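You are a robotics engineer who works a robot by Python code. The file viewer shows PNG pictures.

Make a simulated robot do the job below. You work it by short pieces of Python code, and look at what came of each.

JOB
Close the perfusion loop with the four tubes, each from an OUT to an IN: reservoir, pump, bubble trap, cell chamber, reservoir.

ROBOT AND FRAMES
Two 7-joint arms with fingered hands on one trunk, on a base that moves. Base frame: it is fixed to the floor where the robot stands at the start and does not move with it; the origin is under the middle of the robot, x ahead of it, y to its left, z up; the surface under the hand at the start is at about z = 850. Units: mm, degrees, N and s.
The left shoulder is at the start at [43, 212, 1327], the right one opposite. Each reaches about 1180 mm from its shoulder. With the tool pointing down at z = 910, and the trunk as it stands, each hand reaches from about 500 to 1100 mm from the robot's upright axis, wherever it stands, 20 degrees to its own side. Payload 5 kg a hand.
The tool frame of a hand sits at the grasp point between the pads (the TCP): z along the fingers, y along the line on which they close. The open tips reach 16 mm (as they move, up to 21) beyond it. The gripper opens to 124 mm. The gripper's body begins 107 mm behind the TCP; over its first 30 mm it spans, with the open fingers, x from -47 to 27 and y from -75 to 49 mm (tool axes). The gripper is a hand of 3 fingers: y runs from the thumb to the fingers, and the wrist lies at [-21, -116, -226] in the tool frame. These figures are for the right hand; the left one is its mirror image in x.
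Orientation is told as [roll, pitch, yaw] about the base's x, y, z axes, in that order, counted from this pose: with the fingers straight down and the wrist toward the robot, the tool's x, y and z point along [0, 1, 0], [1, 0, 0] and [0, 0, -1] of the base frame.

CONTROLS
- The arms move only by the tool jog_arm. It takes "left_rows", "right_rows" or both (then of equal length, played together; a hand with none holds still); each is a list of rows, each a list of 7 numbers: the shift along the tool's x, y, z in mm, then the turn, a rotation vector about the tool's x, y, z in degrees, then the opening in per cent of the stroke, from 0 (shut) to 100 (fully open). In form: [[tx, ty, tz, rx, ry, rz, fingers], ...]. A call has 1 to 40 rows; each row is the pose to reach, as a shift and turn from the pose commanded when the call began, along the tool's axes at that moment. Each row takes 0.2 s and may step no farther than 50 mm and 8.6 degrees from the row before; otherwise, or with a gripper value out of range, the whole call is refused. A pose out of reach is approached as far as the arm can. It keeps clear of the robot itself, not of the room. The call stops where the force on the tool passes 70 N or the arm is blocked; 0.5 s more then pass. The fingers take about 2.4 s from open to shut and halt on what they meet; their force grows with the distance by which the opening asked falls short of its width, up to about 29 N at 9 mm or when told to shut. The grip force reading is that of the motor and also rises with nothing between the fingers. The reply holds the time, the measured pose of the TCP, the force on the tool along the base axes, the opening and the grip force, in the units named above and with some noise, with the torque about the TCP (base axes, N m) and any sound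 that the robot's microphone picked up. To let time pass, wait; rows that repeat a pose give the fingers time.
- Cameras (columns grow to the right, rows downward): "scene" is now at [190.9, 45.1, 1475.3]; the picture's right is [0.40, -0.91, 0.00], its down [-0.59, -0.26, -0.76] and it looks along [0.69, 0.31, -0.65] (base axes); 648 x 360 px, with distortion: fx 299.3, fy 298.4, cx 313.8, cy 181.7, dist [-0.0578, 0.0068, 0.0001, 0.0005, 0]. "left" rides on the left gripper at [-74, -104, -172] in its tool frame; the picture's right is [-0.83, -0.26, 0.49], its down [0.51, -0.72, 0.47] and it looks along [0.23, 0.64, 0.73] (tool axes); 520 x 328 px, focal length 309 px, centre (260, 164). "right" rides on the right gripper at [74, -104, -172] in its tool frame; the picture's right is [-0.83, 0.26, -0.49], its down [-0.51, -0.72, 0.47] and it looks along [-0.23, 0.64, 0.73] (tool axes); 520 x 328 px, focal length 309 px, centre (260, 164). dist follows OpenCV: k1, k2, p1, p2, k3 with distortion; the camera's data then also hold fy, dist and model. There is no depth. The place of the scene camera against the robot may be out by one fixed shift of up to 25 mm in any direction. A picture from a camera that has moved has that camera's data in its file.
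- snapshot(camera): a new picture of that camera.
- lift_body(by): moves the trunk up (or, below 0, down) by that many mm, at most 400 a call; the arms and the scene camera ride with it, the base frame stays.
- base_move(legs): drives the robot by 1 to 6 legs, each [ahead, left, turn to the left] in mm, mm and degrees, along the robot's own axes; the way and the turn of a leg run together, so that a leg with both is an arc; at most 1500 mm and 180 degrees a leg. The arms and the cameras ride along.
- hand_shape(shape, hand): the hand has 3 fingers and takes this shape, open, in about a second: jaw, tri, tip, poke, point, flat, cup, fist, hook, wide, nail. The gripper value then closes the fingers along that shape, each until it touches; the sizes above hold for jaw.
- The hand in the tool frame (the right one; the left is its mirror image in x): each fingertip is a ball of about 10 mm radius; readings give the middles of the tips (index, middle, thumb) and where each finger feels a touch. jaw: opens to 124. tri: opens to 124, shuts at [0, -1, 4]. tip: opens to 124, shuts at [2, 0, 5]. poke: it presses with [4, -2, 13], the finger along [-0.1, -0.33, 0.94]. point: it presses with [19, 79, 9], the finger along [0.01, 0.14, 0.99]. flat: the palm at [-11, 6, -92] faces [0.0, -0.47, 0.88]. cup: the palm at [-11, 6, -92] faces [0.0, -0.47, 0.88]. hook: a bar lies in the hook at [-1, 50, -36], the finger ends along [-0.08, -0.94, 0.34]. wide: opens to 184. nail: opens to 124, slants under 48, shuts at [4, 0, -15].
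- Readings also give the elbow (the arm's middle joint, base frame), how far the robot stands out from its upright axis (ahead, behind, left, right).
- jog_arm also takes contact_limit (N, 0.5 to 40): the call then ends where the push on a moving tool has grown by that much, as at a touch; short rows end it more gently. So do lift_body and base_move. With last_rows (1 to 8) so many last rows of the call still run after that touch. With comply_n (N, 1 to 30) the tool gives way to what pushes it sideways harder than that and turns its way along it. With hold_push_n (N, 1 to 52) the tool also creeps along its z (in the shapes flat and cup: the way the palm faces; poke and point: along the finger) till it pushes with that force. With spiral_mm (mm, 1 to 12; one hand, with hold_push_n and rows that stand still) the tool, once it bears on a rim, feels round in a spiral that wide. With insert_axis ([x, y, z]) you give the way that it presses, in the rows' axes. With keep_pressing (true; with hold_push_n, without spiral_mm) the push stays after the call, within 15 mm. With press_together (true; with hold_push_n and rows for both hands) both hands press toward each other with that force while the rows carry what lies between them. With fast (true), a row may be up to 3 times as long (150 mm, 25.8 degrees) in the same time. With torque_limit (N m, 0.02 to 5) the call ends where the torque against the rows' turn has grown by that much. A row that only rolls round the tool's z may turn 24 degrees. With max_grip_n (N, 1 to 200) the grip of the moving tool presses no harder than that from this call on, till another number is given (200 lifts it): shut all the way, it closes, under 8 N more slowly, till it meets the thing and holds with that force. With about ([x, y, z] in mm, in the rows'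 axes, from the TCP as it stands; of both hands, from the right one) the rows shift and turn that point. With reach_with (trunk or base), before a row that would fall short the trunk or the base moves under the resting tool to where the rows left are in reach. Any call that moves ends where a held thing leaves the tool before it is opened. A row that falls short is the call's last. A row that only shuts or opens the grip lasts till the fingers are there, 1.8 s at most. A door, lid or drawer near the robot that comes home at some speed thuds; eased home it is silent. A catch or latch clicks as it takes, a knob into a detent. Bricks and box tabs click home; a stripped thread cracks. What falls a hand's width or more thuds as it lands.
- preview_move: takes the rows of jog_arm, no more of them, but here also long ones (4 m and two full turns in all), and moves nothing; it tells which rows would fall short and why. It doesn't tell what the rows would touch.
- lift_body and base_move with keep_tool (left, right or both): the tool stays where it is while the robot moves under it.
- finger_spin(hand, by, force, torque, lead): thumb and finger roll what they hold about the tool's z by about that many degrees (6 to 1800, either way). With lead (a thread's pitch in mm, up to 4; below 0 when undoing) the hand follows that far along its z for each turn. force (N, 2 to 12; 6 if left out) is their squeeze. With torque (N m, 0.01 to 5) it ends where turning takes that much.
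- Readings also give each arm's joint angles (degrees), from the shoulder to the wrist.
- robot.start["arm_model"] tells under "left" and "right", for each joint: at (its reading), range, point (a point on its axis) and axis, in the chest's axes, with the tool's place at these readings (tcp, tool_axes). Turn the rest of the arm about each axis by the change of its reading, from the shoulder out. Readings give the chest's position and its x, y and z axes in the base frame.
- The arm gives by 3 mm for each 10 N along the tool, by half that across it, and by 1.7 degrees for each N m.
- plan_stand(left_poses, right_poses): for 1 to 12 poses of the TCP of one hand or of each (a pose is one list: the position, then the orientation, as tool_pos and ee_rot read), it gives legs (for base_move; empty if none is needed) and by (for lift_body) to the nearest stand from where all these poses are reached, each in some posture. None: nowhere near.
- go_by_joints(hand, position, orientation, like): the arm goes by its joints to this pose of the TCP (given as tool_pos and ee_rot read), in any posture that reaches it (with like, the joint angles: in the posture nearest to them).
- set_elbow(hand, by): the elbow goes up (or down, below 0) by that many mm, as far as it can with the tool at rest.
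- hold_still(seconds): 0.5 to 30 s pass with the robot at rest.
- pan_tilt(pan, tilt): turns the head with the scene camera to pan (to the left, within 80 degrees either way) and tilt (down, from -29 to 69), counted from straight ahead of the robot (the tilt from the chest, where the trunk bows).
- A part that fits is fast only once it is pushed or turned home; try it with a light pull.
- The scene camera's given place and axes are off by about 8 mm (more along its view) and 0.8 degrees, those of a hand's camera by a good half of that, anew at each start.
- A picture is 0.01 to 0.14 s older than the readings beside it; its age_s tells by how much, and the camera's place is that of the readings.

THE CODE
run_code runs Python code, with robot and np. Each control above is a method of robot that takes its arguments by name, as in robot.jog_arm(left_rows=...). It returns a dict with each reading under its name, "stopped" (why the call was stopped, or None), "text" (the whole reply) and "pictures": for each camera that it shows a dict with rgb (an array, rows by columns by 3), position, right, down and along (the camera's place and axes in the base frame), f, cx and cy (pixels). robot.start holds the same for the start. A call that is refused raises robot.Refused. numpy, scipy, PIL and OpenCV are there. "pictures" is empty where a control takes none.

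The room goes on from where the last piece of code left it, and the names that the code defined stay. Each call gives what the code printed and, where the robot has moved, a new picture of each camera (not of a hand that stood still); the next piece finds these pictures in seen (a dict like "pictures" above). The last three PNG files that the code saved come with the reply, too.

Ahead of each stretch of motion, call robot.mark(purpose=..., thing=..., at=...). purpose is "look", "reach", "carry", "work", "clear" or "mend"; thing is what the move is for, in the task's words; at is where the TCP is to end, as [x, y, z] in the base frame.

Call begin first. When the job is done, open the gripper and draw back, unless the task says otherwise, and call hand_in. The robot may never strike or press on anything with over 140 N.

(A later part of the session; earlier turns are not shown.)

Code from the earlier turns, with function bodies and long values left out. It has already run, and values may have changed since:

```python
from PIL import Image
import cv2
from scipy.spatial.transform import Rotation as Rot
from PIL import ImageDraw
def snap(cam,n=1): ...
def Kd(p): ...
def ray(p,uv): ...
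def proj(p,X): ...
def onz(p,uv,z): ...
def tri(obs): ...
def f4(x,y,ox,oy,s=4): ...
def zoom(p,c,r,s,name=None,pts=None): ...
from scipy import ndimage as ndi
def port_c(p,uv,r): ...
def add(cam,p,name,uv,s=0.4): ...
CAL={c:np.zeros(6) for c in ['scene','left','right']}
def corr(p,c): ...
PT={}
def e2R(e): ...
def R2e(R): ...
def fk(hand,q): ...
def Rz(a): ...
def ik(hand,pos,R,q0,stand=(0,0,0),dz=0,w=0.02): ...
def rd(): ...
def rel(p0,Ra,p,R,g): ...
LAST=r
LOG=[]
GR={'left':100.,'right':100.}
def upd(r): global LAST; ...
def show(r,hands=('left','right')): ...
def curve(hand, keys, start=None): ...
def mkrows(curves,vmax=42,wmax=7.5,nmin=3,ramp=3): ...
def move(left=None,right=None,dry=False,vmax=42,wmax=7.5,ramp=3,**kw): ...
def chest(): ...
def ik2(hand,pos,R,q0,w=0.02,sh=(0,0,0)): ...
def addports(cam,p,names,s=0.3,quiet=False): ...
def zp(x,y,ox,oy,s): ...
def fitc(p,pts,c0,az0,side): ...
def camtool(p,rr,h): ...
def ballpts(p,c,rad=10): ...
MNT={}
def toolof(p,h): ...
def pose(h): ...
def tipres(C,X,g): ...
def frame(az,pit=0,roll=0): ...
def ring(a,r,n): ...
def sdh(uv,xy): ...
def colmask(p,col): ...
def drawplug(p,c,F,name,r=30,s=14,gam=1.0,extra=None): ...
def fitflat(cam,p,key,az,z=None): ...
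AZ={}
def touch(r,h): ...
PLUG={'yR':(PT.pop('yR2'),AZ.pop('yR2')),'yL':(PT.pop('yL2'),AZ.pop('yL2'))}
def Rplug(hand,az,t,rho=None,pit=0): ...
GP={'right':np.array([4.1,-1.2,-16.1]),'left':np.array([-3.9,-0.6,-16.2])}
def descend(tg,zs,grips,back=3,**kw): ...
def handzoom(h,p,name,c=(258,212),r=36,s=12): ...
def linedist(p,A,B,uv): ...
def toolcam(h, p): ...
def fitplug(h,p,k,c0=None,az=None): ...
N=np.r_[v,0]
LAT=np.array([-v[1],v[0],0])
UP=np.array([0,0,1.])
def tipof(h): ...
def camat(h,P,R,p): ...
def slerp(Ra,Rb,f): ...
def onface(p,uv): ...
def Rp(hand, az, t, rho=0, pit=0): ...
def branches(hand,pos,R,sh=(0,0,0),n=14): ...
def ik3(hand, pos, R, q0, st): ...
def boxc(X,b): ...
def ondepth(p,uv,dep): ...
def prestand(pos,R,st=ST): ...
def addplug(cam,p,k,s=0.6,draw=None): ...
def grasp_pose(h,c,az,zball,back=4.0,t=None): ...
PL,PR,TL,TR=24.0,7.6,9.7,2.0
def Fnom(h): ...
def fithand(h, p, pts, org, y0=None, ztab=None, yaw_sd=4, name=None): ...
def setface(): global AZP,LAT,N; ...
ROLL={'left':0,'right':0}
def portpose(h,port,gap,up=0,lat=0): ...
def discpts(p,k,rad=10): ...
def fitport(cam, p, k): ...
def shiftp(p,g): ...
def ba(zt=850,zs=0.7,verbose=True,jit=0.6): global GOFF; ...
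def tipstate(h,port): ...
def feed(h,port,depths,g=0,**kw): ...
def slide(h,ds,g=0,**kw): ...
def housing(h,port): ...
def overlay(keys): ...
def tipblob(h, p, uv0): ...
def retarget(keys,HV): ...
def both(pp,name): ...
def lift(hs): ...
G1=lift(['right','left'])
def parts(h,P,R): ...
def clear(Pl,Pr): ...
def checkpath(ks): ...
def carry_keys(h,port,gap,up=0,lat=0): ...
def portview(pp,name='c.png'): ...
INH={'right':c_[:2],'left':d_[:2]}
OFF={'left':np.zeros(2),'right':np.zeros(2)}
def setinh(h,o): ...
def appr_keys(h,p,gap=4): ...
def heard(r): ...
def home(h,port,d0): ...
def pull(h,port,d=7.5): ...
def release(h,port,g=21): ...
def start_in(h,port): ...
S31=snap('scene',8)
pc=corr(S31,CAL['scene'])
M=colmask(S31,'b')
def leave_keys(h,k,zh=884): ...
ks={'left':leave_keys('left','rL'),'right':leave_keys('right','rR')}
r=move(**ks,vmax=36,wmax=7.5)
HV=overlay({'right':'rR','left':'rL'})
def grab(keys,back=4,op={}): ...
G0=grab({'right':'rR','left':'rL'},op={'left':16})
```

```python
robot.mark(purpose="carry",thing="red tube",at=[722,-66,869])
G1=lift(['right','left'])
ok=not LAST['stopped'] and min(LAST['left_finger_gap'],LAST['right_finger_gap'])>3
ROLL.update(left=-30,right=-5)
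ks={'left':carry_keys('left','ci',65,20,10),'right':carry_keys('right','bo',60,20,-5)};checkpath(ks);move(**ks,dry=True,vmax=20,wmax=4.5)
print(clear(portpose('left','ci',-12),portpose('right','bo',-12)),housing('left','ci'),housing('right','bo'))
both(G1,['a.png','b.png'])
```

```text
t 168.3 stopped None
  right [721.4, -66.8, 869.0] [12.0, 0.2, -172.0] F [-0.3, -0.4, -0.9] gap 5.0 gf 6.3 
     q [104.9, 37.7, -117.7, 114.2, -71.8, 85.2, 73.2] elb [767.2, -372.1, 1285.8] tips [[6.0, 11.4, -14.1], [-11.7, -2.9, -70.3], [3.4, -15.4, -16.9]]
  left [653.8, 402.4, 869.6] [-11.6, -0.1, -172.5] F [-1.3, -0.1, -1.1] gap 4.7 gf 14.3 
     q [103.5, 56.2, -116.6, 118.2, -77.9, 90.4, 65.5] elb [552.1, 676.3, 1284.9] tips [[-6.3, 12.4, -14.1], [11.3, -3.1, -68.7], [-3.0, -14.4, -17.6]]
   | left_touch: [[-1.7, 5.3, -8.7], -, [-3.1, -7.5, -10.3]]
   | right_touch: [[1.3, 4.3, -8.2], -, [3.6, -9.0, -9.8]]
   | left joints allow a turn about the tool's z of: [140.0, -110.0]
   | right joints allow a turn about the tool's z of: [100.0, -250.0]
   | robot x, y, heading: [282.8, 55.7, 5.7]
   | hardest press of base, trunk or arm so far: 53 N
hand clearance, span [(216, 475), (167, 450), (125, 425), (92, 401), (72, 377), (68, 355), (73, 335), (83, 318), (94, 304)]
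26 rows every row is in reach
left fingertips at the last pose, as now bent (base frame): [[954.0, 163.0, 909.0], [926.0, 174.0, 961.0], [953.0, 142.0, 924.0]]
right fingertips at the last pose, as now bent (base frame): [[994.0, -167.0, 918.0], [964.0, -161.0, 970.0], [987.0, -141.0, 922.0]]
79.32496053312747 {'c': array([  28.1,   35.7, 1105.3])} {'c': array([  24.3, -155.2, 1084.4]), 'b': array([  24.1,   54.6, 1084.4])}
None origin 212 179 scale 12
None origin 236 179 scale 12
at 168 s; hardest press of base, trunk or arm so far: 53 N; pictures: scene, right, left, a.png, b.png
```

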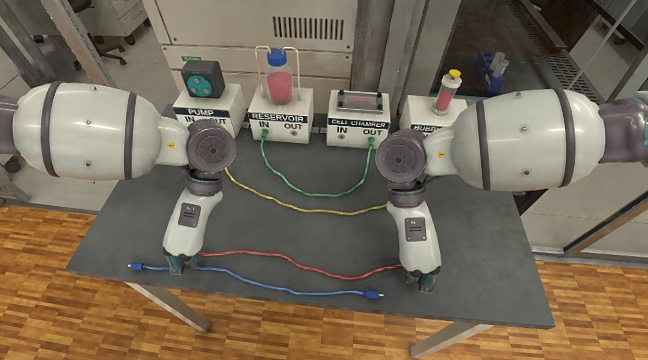

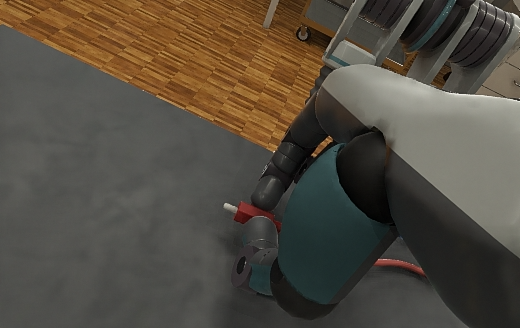

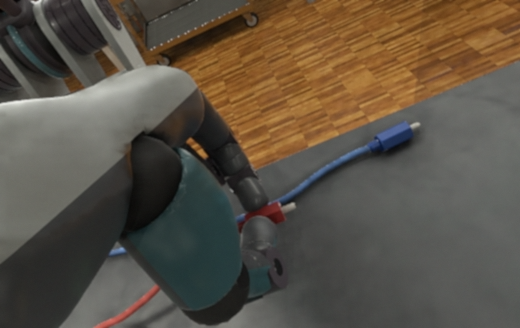

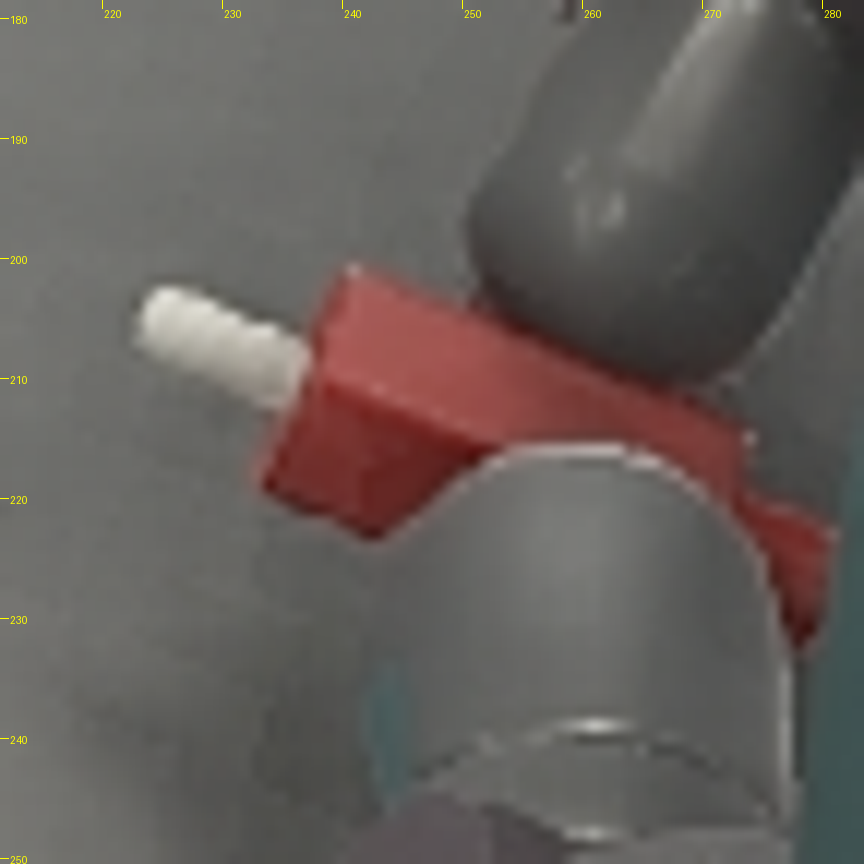

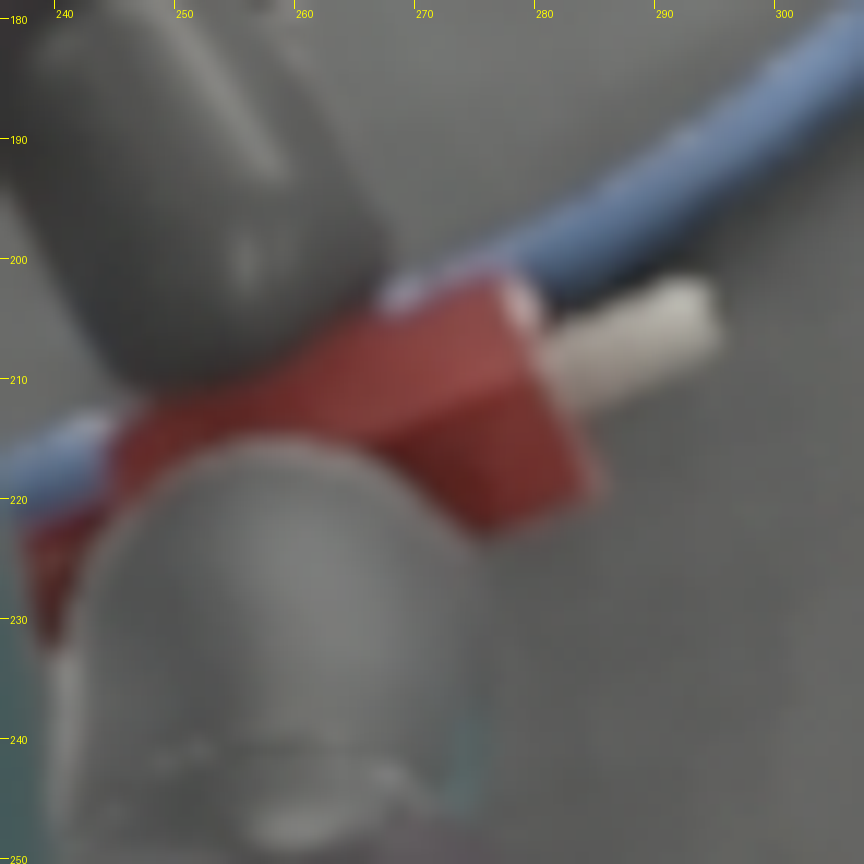

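```python
L32=snap('left',8);S32=snap('scene',8)
for nm,p in (('before',HV['left']),('now',L32)):
    pc=corr(p,CAL['left']);M=colmask(p,'b');o=[]
    for u in (120,236,275,290,310,330,350):
        col=M[130:270,u];v=130+np.argmax(ndi.uniform_filter1d(col,5));o.append((onz(pc,(u,v),853)[:2].round().tolist(),int((col>col.max()/2).sum())))
    print(nm,o)
zoom(L32,(280,190),(140,80),4,'a.png');zoom(S32,(190,262),(70,30),9,'b.png')
```

```text
before [([629.0, 286.0], 7), ([627.0, 389.0], 8), ([621.0, 423.0], 8), ([616.0, 436.0], 9), ([608.0, 454.0], 8), ([605.0, 471.0], 8), ([603.0, 488.0], 7)]
now [([629.0, 276.0], 7), ([631.0, 380.0], 6), ([624.0, 413.0], 2), ([625.0, 425.0], 8), ([618.0, 443.0], 10), ([611.0, 461.0], 8), ([606.0, 478.0], 8)]
a.png origin 140 110 scale 4
b.png origin 120 232 scale 9
at 168 s; hardest press of base, trunk or arm so far: 53 N; pictures: a.png, b.png
```

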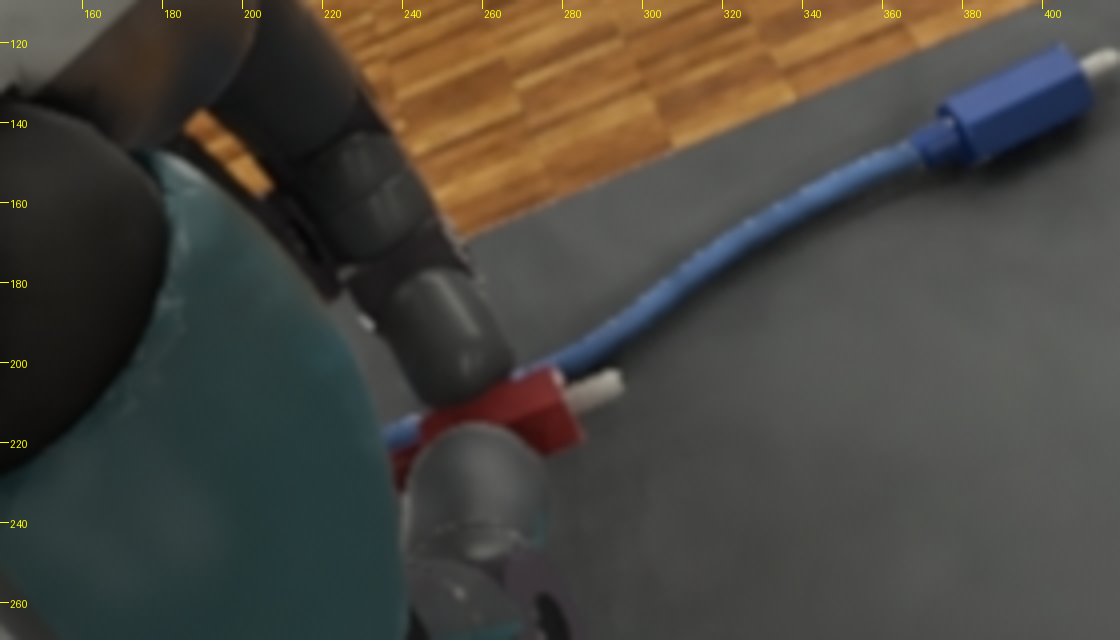

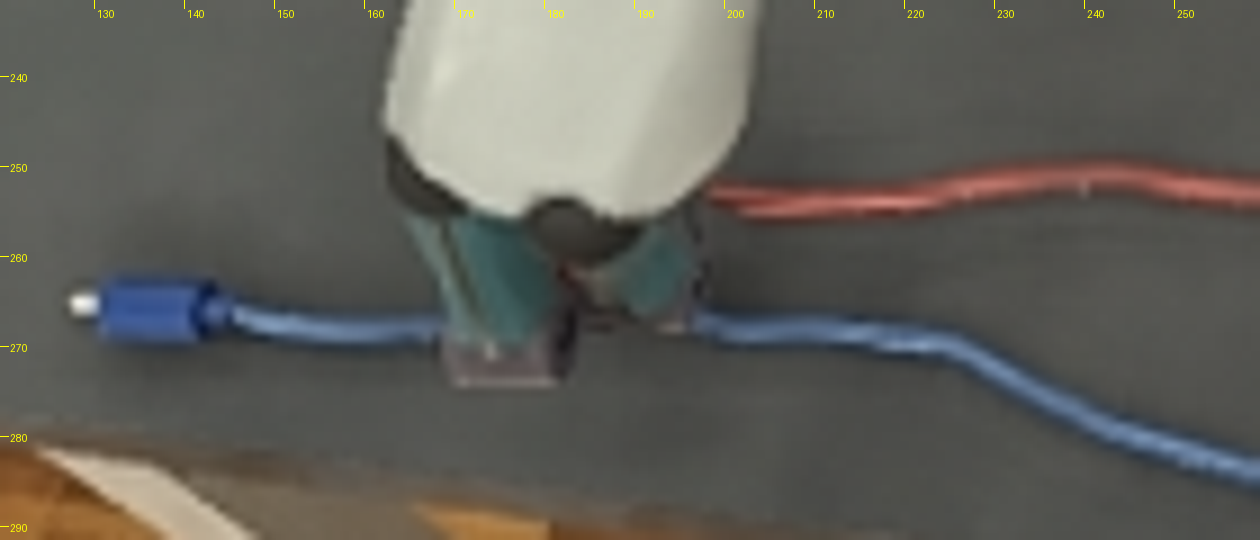

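```python
robot.mark(purpose="carry",thing="red tube to bubble trap OUT and cell chamber IN",at=[float(a) for a in ks['right'][-1][0]])
r=move(**ks,vmax=20,wmax=4.5)
G2={h:snap(h,8) for h in ('right','left')};both(G2,['a.png','b.png'])
portview([('right',G2['right'],'bo'),('left',G2['left'],'ci')])
```

```text
t 174.1 stopped None
  left [952.9, 145.2, 901.7] [-9.8, 29.9, 95.3] F [0.9, -0.3, 0.0] gap 3.7 gf 13.7 
     q [107.0, 29.7, -110.0, 103.6, -105.9, 75.6, -7.0] elb [712.1, 523.3, 1302.6] tips [[-6.3, 12.4, -14.1], [12.5, -2.1, -71.0], [-3.0, -14.4, -17.6]]
  right [988.7, -154.6, 903.3] [11.2, 4.9, -83.7] F [0.4, -0.9, 0.5] gap 4.4 gf 6.0 
     q [116.0, 42.6, -125.1, 107.2, -115.6, 86.2, -15.8] elb [748.0, -410.2, 1351.3] tips [[6.0, 11.4, -14.1], [-11.3, -3.3, -70.9], [2.8, -15.7, -16.8]]
   | left_touch: [[-1.0, 5.0, -6.9], -, [-2.7, -6.8, -9.4]]
   | right_touch: [[2.0, 3.3, -8.5], -, [3.2, -9.2, -11.3]]
   | left joints allow a turn about the tool's z of: [70.0, -360.0]
   | right joints allow a turn about the tool's z of: [210.0, -130.0]
   | robot x, y, heading: [282.8, 55.7, 5.7]
   | hardest press of base, trunk or arm so far: 53 N
None origin 212 179 scale 12
None origin 236 179 scale 12
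right bo [132.5 185.4]
None origin 110 163 scale 13
left ci [392.5 178.1]
None origin 371 156 scale 13
at 174 s; hardest press of base, trunk or arm so far: 53 N; pictures: scene, right, left, a.png, b.png, c.png
```

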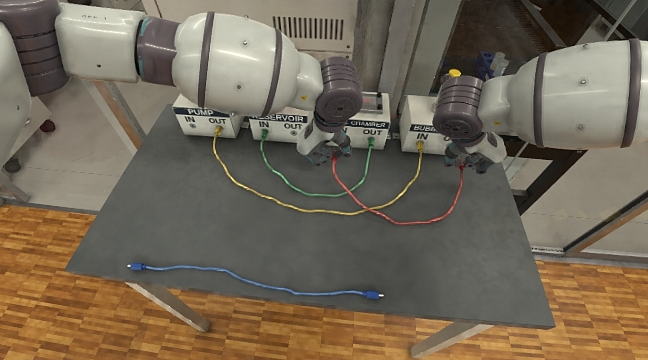

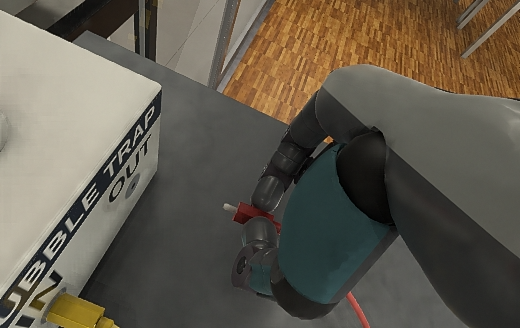

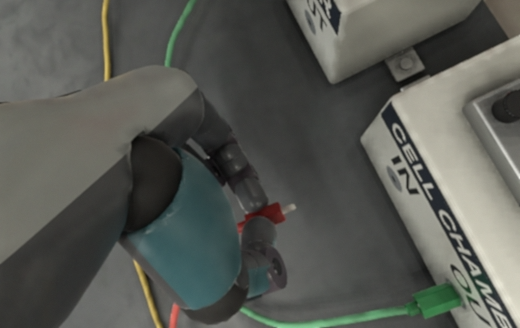

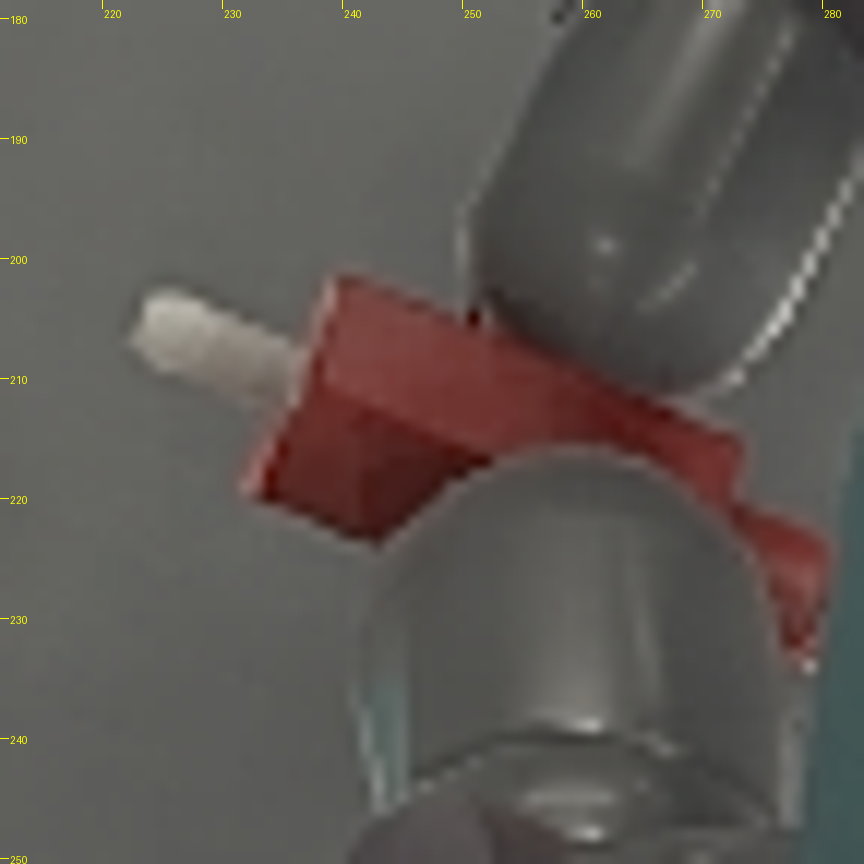

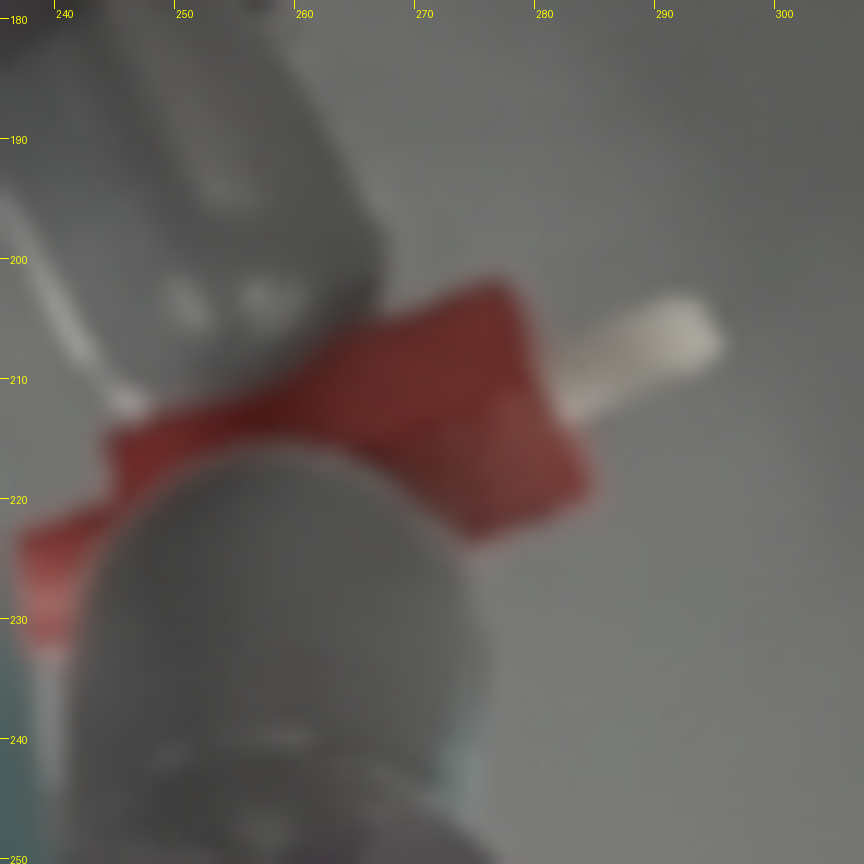

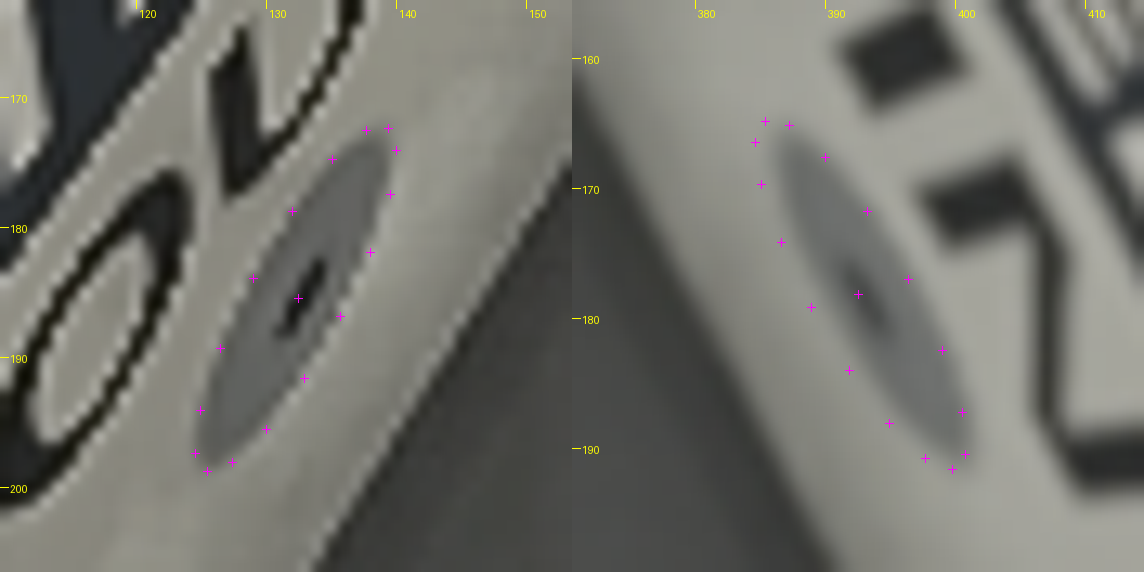

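```python
c_=fithand('right',G2['right'],dict(ff=(338,268),fn=(312,382),fm=(238,492),rf=(746,437),tip=(139,313),en=(480,455),em=(380,547)),(212,179,12),y0=-1.7,yaw_sd=1)
d_=fithand('left',G2['left'],dict(ff=(503,270),fn=(535,385),fm=(603,494),rf=(100,432),tip=(717,320),em=(478,553)),(236,179,12),y0=0.0,yaw_sd=1)
W=Image.new('RGB',(1224,612));[W.paste(o[2],(612*i,0)) for i,o in enumerate((c_,d_))];W.save('b.png')
setinh('right',c_);setinh('left',d_);print(housing('left','ci'),housing('right','bo'))
ks={'left':appr_keys('left','ci'),'right':appr_keys('right','bo')};checkpath(ks)
robot.mark(purpose="carry",thing="red tube to bubble trap OUT and cell chamber IN",at=[float(a) for a in ks['right'][-1][0]])
r=move(**ks,vmax=12,wmax=3);tipstate('left','ci');tipstate('right','bo')
if not r['stopped']: r=start_in('left','ci')
```

```text
right centre [ 7.5 -1.5 -6.6] yaw,pitch,roll [ -0.2 -12.2   1.1] sd [0.3 0.5 0.9 0.8 1.7 2.5] rms 0.9 tip [28.7 -1.4 -2. ]
left centre [-7.4  0.3 -7.1] yaw,pitch,roll [ -0.4 -12.1  -4.1] sd [0.3 0.5 0.8 0.8 1.6 2.9] rms 0.8 tip [-28.6   0.1  -2.5]
{'c': array([  22.5,   35. , 1106.6])} {'c': array([  21.2, -155.2, 1084.6]), 'b': array([  21.1,   54.6, 1084.6])}
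hand clearance, span [(91, 302), (87, 298), (84, 295), (81, 292), (79, 290), (77, 288), (75, 287), (75, 287), (74, 286)]
t 176.4 stopped None
  left [1014.5, 141.4, 884.3] [-11.7, 30.2, 96.4] F [0.0, 0.1, 0.4] gap 3.7 gf 13.8 
     q [104.8, 25.4, -109.5, 92.9, -106.0, 73.3, -10.4] elb [730.9, 493.3, 1289.0] tips [[-6.3, 12.4, -14.1], [12.5, -2.1, -71.0], [-3.0, -14.4, -17.6]]
  right [1046.8, -145.4, 882.8] [12.3, 5.0, -83.8] F [-0.9, 1.3, 0.0] gap 4.4 gf 6.0 
     q [112.5, 38.4, -123.8, 97.1, -115.9, 82.8, -19.2] elb [765.5, -381.4, 1336.4] tips [[6.0, 11.4, -14.1], [-11.3, -3.3, -70.9], [2.8, -15.7, -16.8]]
   | left_touch: [[-1.1, 5.5, -6.9], -, [-3.1, -7.4, -10.0]]
   | right_touch: [[2.1, 3.0, -7.7], -, [3.0, -8.4, -9.5]]
   | left joints allow a turn about the tool's z of: [70.0, -360.0]
   | right joints allow a turn about the tool's z of: [220.0, -150.0]
   | robot x, y, heading: [282.8, 55.7, 5.7]
   | hardest press of base, trunk or arm so far: 53 N
left ci tip depth,lat,up [-4.4  1.   1.9] axis yaw,pitch [-0.  -0.2]
right bo tip depth,lat,up [-4.9 -0.2  0.7] axis yaw,pitch [0.1 0.2]
t 178.5 stopped stopped in row 8 (left hand): the force on the tool changed by as much as was asked; the commanded pose now lies on the row's line, as far along as the tool got
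  left [1021.0, 140.2, 880.5] [-12.4, 30.1, 96.1] F [-1.7, 0.1, 0.0] gap 2.9 gf 14.3 
     q [104.5, 25.0, -109.5, 92.1, -106.6, 73.0, -10.5] elb [728.2, 488.7, 1289.1] tips [[-8.1, 11.1, -13.6], [12.5, -2.1, -71.0], [-2.1, -14.0, -16.3]]
   | left_touch: [[-3.3, 4.4, -6.7], -, [-4.8, -6.8, -9.8]]
   | right_touch: [[2.9, 2.3, -7.9], -, [3.1, -8.3, -9.6]]
   | left joints allow a turn about the tool's z of: [70.0, -360.0]
   | robot x, y, heading: [282.9, 55.7, 5.7]
   | hardest press of base, trunk or arm so far: 53 N
   | stopped in row 8 (left hand): the force on the tool changed by as much as was asked; the commanded pose now lies on the row's line, as far along as the tool got
F along,lat,up [-1.7  0.3  0. ]
left ci tip depth,lat,up [ 1.7 -1.8 -1.1] axis yaw,pitch [-0.1  0.4]
a.png origin 244 176 scale 12
at 178 s; hardest press of base, trunk or arm so far: 53 N; pictures: scene, right, left, b.png, a.png
```

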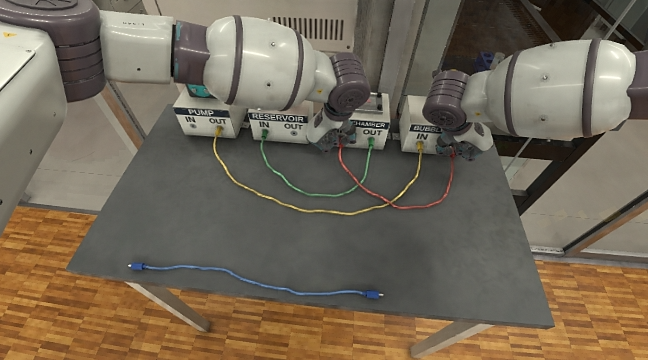

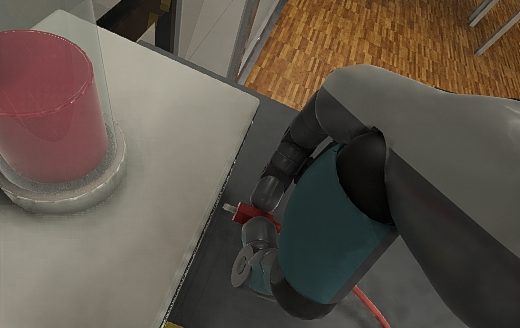

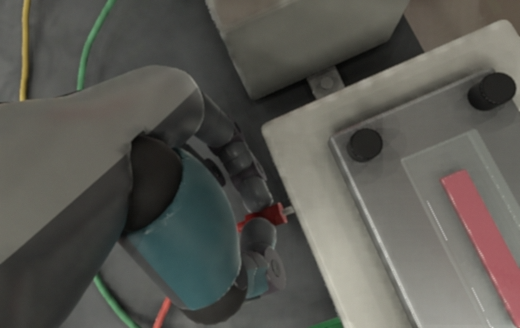

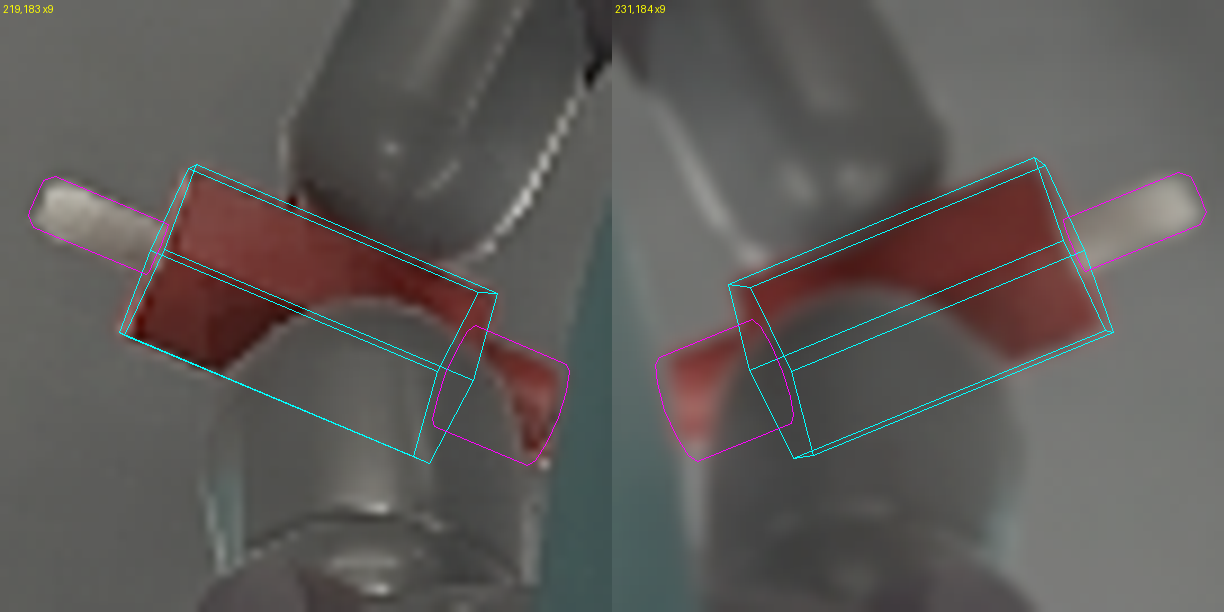

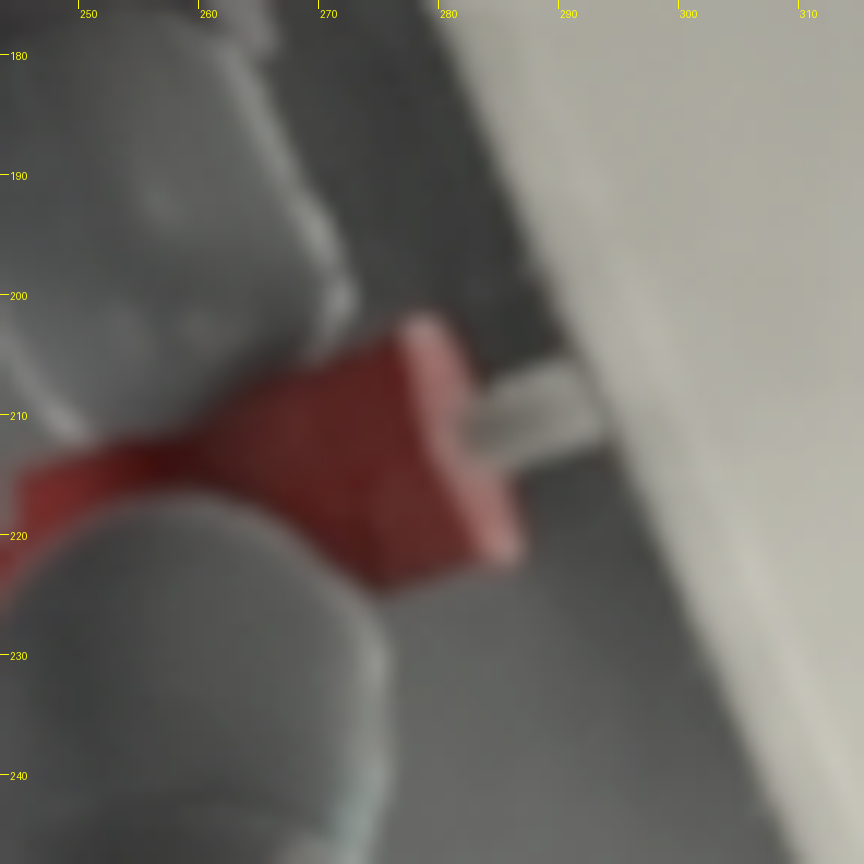

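```python
L33=snap('left',8)
o=fithand('left',L33,dict(ff=(403,327),fn=(432,452),fm=(486,566),rf=(15,474),em=(380,598)),(244,176,12),y0=-0.2,yaw_sd=5);o[2].save('b.png')
P,R=pose('left');c,F=o[:2];e=P+R@(c+F[:,0]*(PL/2+TL))-PT['ci'];d=R@F[:,0];ec=P+R@c-PT['ci']
print('tip',np.array([e@N,e@LAT,e[2]]),'centre',np.array([ec@N,ec@LAT,ec[2]]),'yaw,pitch',np.degrees([d@LAT,d[2]]))
pc=corr(L33,CAL['left']);q=dict(L33);q['rgb']=(255*(L33['rgb']/255.)**0.7).astype(np.uint8)
zoom(q,(285,205),(30,30),14,'a.png',pts=np.r_[discpts(pc,'ci',2.4)[::4],proj(pc,PT['ci'])])
print([ (l['clock'],l['left_tool_pos'],l['right_tool_pos']) for l in LOG[-3:]])
```

```text
left centre [-7.6 -0.  -6.6] yaw,pitch,roll [-8.1 -3.3 -3.4] sd [0.5 0.5 0.9 1.3 2.3 3.9] rms 0.73 tip [-29.1  -3.1  -5.3]
tip [ 1.5 -3.1  2.1] centre [-19.7  -2.2  -2.3] yaw,pitch [-2.4 11.7]
a.png origin 255 175 scale 14
[(174.1, [952.9, 145.2, 901.7], [988.7, -154.6, 903.3]), (176.4, [1014.5, 141.4, 884.3], [1046.8, -145.4, 882.8]), (178.5, [1021.0, 140.2, 880.5], [1046.7, -145.4, 883.0])]
at 178 s; hardest press of base, trunk or arm so far: 53 N; pictures: b.png, a.png
```

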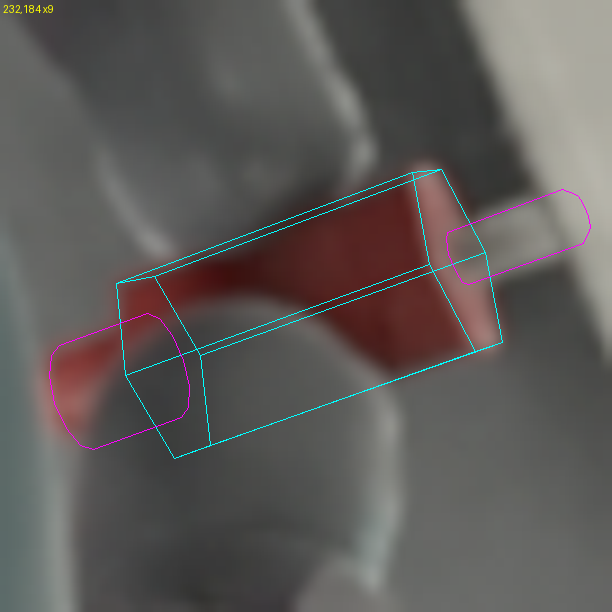

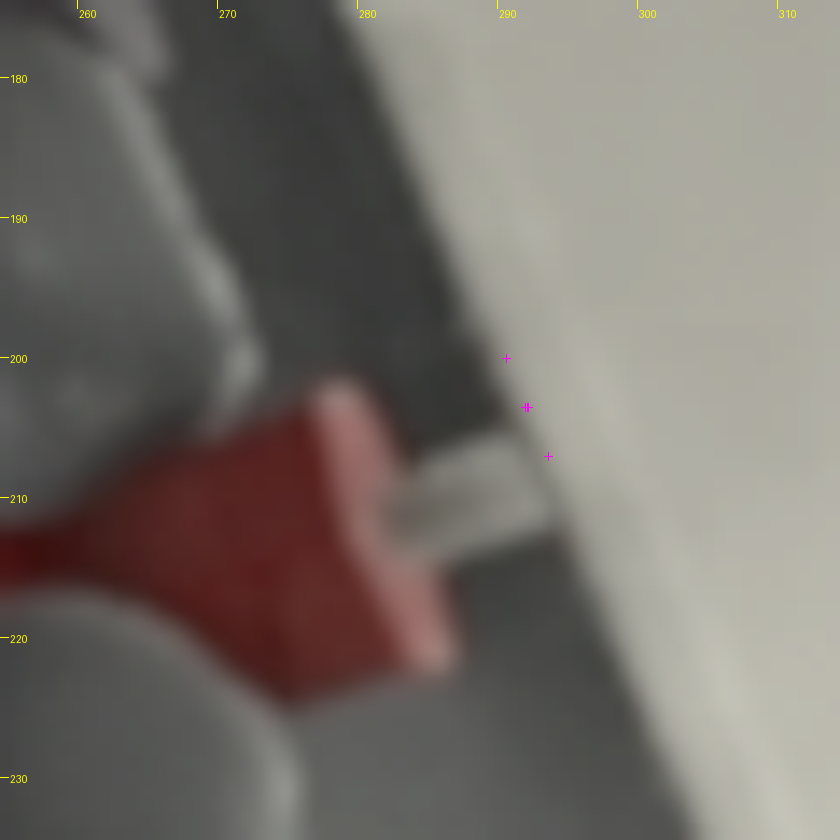

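```python
def blobdark(p,uv,r):
    g=p['rgb'].astype(float).mean(2);u,v=uv
    for it in range(3):
        ys,xs=np.mgrid[max(0,int(v-r-4)):int(v+r+5),max(0,int(u-r-4)):min(g.shape[1],int(u+r+5))];w=g[ys,xs];lo=np.percentile(w,12);hi=np.percentile(w,80)
        m=(w<lo+0.45*(hi-lo))&(np.hypot(xs-u,ys-v)<r+3);u,v=xs[m].mean(),ys[m].mean()
    return np.array([u,v])
pg=corr(G2['left'],CAL['left']);pl=corr(L33,CAL['left'])
a1=blobdark(G2['left'],(507,110),16);print(a1)
for nm,uvg,uvl in [('corner',(391,96),(263,126))]:
    print(nm,onz(pg,uvg,954),onz(pl,uvl,954))
# warp both pictures onto the plane of the box top and compare
def ortho(p,pc,z,s=5):
    a,b=np.meshgrid(np.arange(-15,60,1/s),np.arange(70,-50,-1/s));X=PT['ci']+a[...,None]*N+b[...,None]*LAT;X[...,2]=z
    U=proj(pc,X.reshape(-1,3)).reshape(*a.shape,2).astype(np.float32);return cv2.remap(p['rgb'],U[...,0],U[...,1],cv2.INTER_CUBIC)
ims=[ortho(G2['left'],pg,954),ortho(L33,pl,954),ortho(G2['left'],pg,966),ortho(L33,pl,966)]
im=Image.fromarray(np.hstack(ims));d=ImageDraw.Draw(im)
for b in (40,30,20,0): d.line([(0,(70-b)*5),(1500,(70-b)*5)],fill=(0,255,0))
for i in range(4): d.line([(375*i+75,0),(375*i+75,600)],fill=(0,255,0))
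im.save('a.png')
```

```text
[506.9 107.9]
corner [1044.6  185.7  954. ] [1046.   183.9  954. ]
at 178 s; hardest press of base, trunk or arm so far: 53 N; pictures: a.png
```

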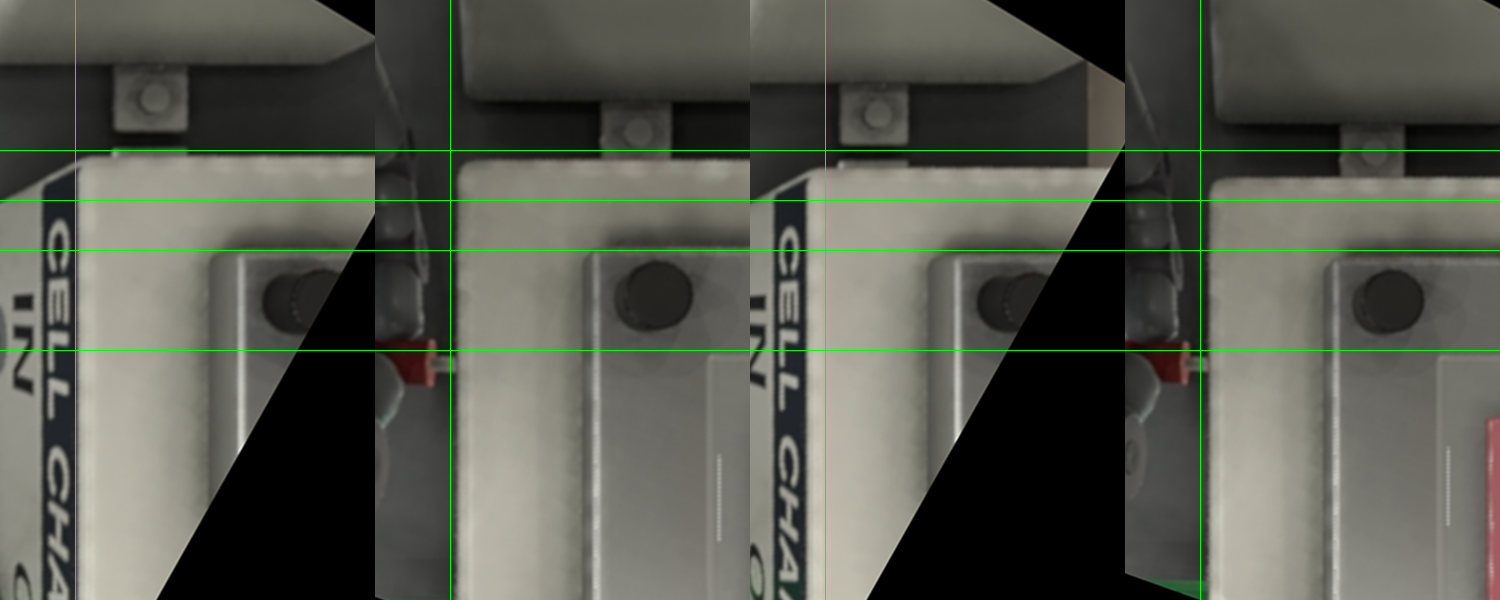

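```python
robot.mark(purpose="mend",thing="red tube into cell chamber IN",at=[1016,141,881])
P,R=pose('left');r=upd(robot.jog_arm(left_rows=[rel(P,R,P+N*a+LAT*b+UP*c,R,0) for a,b,c in ((-2,0,0),(-4,.6,.3),(-4.5,1.4,.6),(-4.5,1.4,.6))]));show(r,['left']);tipstate('left','ci')
L34=snap('left',8);handzoom('left',L34,'a.png',c=(272,215))
```

```text
t 179.4 stopped None
  left [1016.2, 140.2, 881.6] [-12.4, 30.1, 96.1] F [-0.1, 0.5, 0.3] gap 3.9 gf 13.7 
     q [104.7, 25.5, -109.6, 93.0, -106.8, 73.1, -10.1] elb [728.2, 491.2, 1286.3] tips [[-6.1, 10.9, -14.1], [12.5, -2.1, -71.0], [-2.2, -15.7, -16.4]]
   | left_touch: [[-1.4, 4.3, -6.4], -, [-1.3, -6.7, -11.5]]
   | right_touch: [[1.6, 3.5, -8.5], -, [3.0, -8.8, -10.2]]
   | left joints allow a turn about the tool's z of: [70.0, -360.0]
   | robot x, y, heading: [282.8, 55.7, 5.7]
   | hardest press of base, trunk or arm so far: 53 N
left ci tip depth,lat,up [-2.2  0.8  0.7] axis yaw,pitch [-0.1  0.3]
a.png origin 236 179 scale 12
at 179 s; hardest press of base, trunk or arm so far: 53 N; pictures: scene, left, a.png
```

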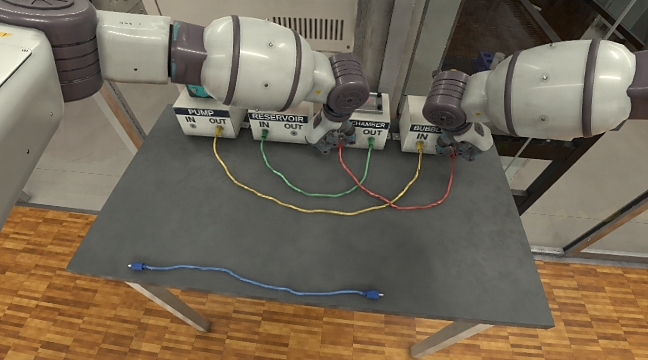

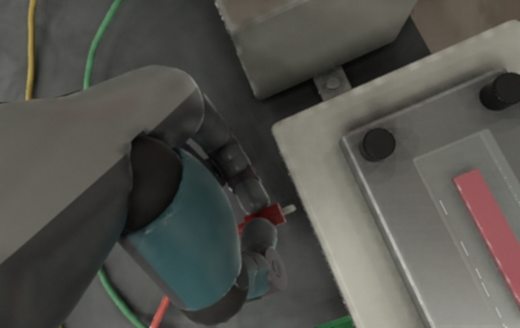

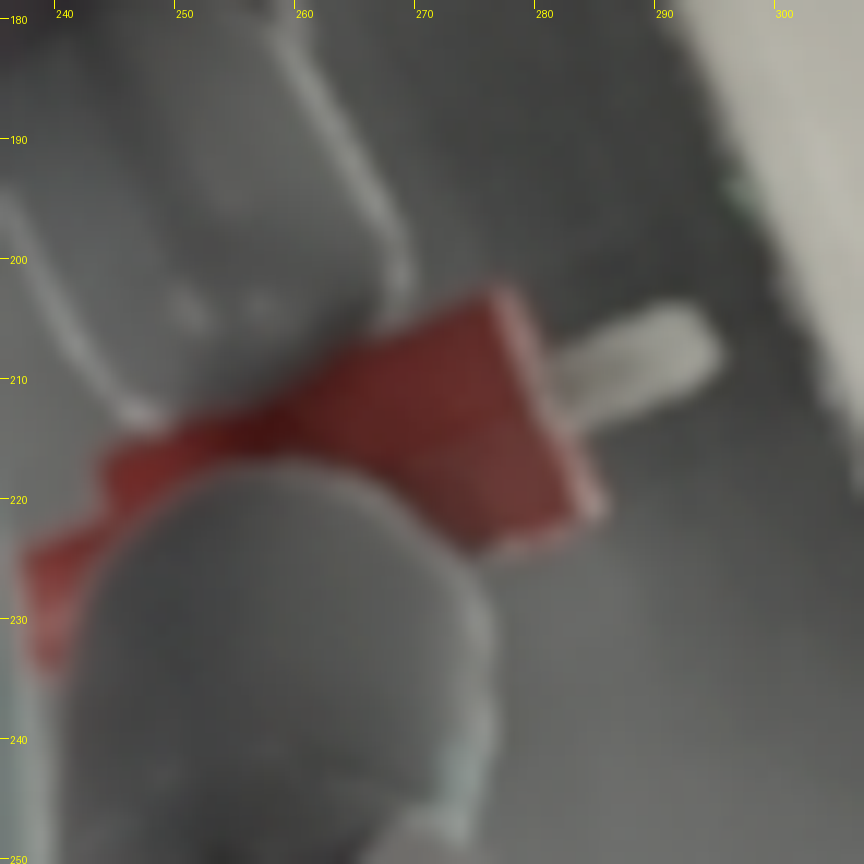

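```python
for y0 in (0.,-0.8):
    o=fithand('left',L34,dict(ff=(492,288),fn=(522,400),fm=(585,525),rf=(95,455),tip=(712,328),em=(478,560)),(236,179,12),y0=y0,yaw_sd=3)
    P,R=pose('left');c,F=o[:2];e=P+R@(c+F[:,0]*(PL/2+TL))-PT['ci'];d=R@F[:,0];ec=P+R@c-PT['ci']
    print('tip',np.array([e@N,e@LAT,e[2]]),'centre',np.array([ec@N,ec@LAT,ec[2]]),'yaw,pitch',np.degrees([d@LAT,d[2]]),'camdepth',(c-MNT['left'][0])@MNT['left'][1][:,2])
o[2].save('b.png')
def feats(p): return [blobdark(p,uv,r) for uv,r in p['seed']]
L33['seed']=[((365,146),17),((491,91),21)];L34['seed']=[((377,145),17),((500,91),21)]
for p in (L33,L34):
    pc=corr(p,CAL['left']);U=feats(p);X=[onz(pc,uv,972)-PT['ci'] for uv in U];print(U,[np.array([x@N,x@LAT]) for x in X],np.linalg.norm(X[0]-X[1]))
ims=[ortho(G2['left'],pg,954),ortho(L33,pl,954),ortho(L34,corr(L34,CAL['left']),954)]
for im in ims:
    g=im.astype(float).mean(2);col=g[120:200,150:190].mean(1) if im is not ims[0] else g[120:200,250:330].mean(1);print('left edge',70-(120+np.argmax(np.gradient(col)))/5)
Image.fromarray(np.hstack(ims)).save('a.png')
```

```text
left centre [-6.7  0.1 -6.3] yaw,pitch,roll [-2.8 -6.9 -3.9] sd [0.4 0.5 0.8 1.2 2.1 2.9] rms 0.53 tip [-28.2  -1.   -3.7]
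tip [-2.8  0.4  1.3] centre [-24.4   0.2  -0.9] yaw,pitch [0.4 6. ] camdepth 203.54273948822612
left centre [-7.1 -0.6 -7.3] yaw,pitch,roll [-2.9 -6.5 -4.6] sd [0.4 0.5 0.8 1.2 2.  2.8] rms 0.59 tip [-28.6  -1.7  -4.8]
tip [-2.7  0.4  2.8] centre [-24.3   0.2   0.3] yaw,pitch [0.5 6.4] camdepth 202.27092025212235
[array([364.4, 144.7]), array([491.3,  91.7])] [array([36.2,  9. ]), array([85.7,  8.7])] 49.51028271654617
[array([376.8, 144.5]), array([500.9,  92.2])] [array([37. ,  9.8]), array([85.9,  9.8])] 48.84054597742302
left edge 38.8
left edge 38.2
left edge 39.2
at 179 s; hardest press of base, trunk or arm so far: 53 N; pictures: b.png, a.png
```

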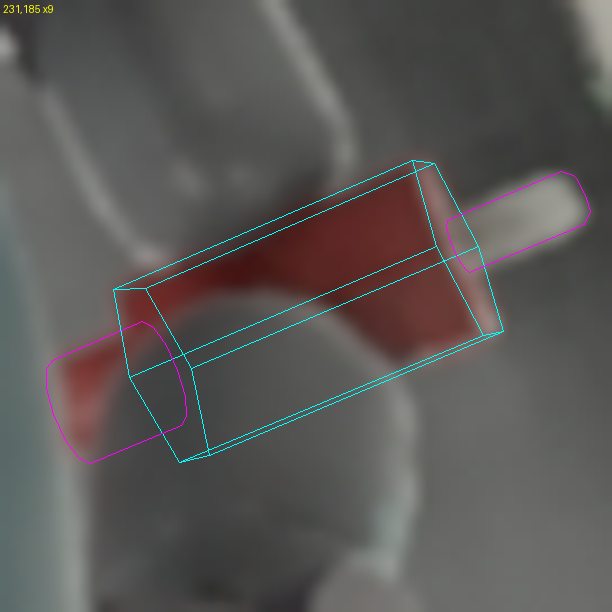

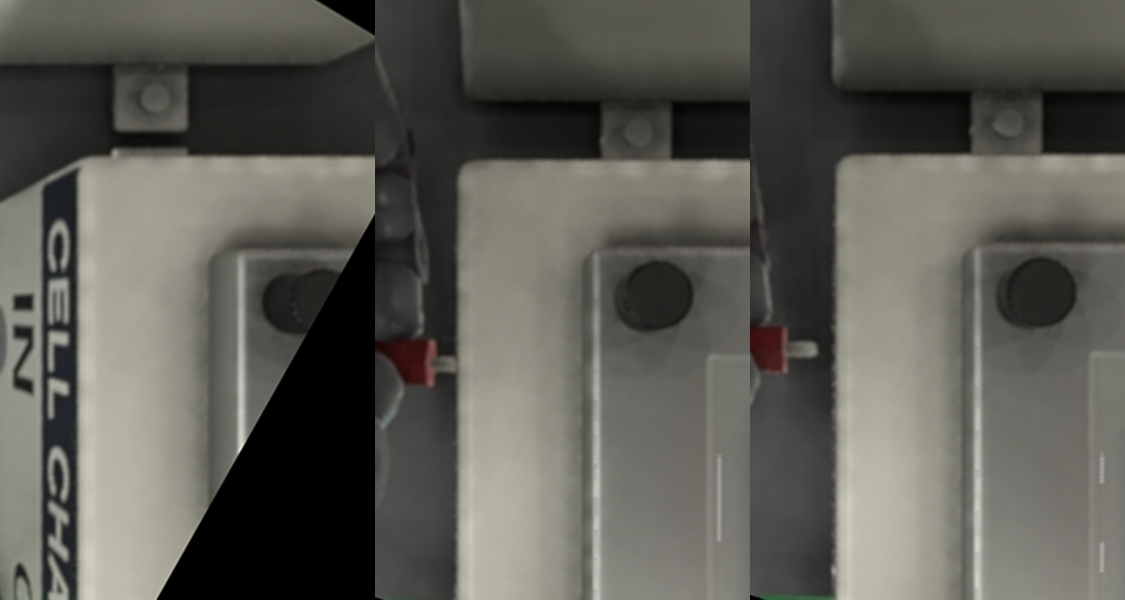

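```python
Fh=Fnom('left')@frame(-2.4,-7.6,-4);INH['left']=(np.array([-28.4,-1.35,-4.25])-Fh[:,0]*(PL/2+TL),Fh)
OFF['left']=np.array([0.4,0.3])
robot.mark(purpose="work",thing="red tube into cell chamber IN",at=[float(a) for a in portpose('left','ci',-9.7)[0]])
P,R=pose('left');Pe,Re=portpose('left','ci',2.5,0.3,0.4);print(np.degrees(Rot.from_matrix(R.T@Re).as_rotvec()),Pe-P)
rows=[rel(P,R,P+(Pe-P)*f,slerp(R,Re,f),0) for f in (.35,.75,1)]+[rel(P,R,*portpose('left','ci',-d,0.3,0.4),0) for d in (-1.5,-.5,.5,1.5,2.5,3.5,4.5,5.5,6.5,7.5)]
r=upd(robot.jog_arm(left_rows=rows,contact_limit=3.5));show(r,['left']);tipstate('left','ci')
L35=snap('left',8);handzoom('left',L35,'a.png',c=(272,215))
```

```text
[-0.6  4.7 -2.2] [-0.5  0.2  0.7]
t 182.5 stopped stopped in row 13 (left hand): the force on the tool changed by as much as was asked; the commanded pose now lies on the row's line, as far along as the tool got
  left [1023.3, 142.4, 882.3] [-6.2, 29.9, 98.9] F [-0.8, -0.1, 0.8] gap 4.1 gf 14.0 
     q [104.2, 24.2, -108.0, 88.1, -100.5, 75.3, -16.3] elb [732.8, 481.1, 1281.1] tips [[-6.1, 10.9, -14.1], [12.5, -2.1, -71.0], [-2.2, -15.7, -16.4]]
   | left_touch: [[-2.1, 4.8, -7.7], -, [-2.1, -7.2, -11.5]]
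   | right_touch: [[1.6, 3.3, -7.6], -, [2.2, -8.8, -9.4]]
   | left joints allow a turn about the tool's z of: [230.0, -360.0]
   | robot x, y, heading: [282.9, 55.7, 5.7]
   | hardest press of base, trunk or arm so far: 53 N
   | stopped in row 13 (left hand): the force on the tool changed by as much as was asked; the commanded pose now lies on the row's line, as far along as the tool got
left ci tip depth,lat,up [ 2.9 -0.3 -1.1] axis yaw,pitch [ 0.2 -0.1]
a.png origin 236 179 scale 12
at 183 s; hardest press of base, trunk or arm so far: 53 N; pictures: scene, left, a.png
```

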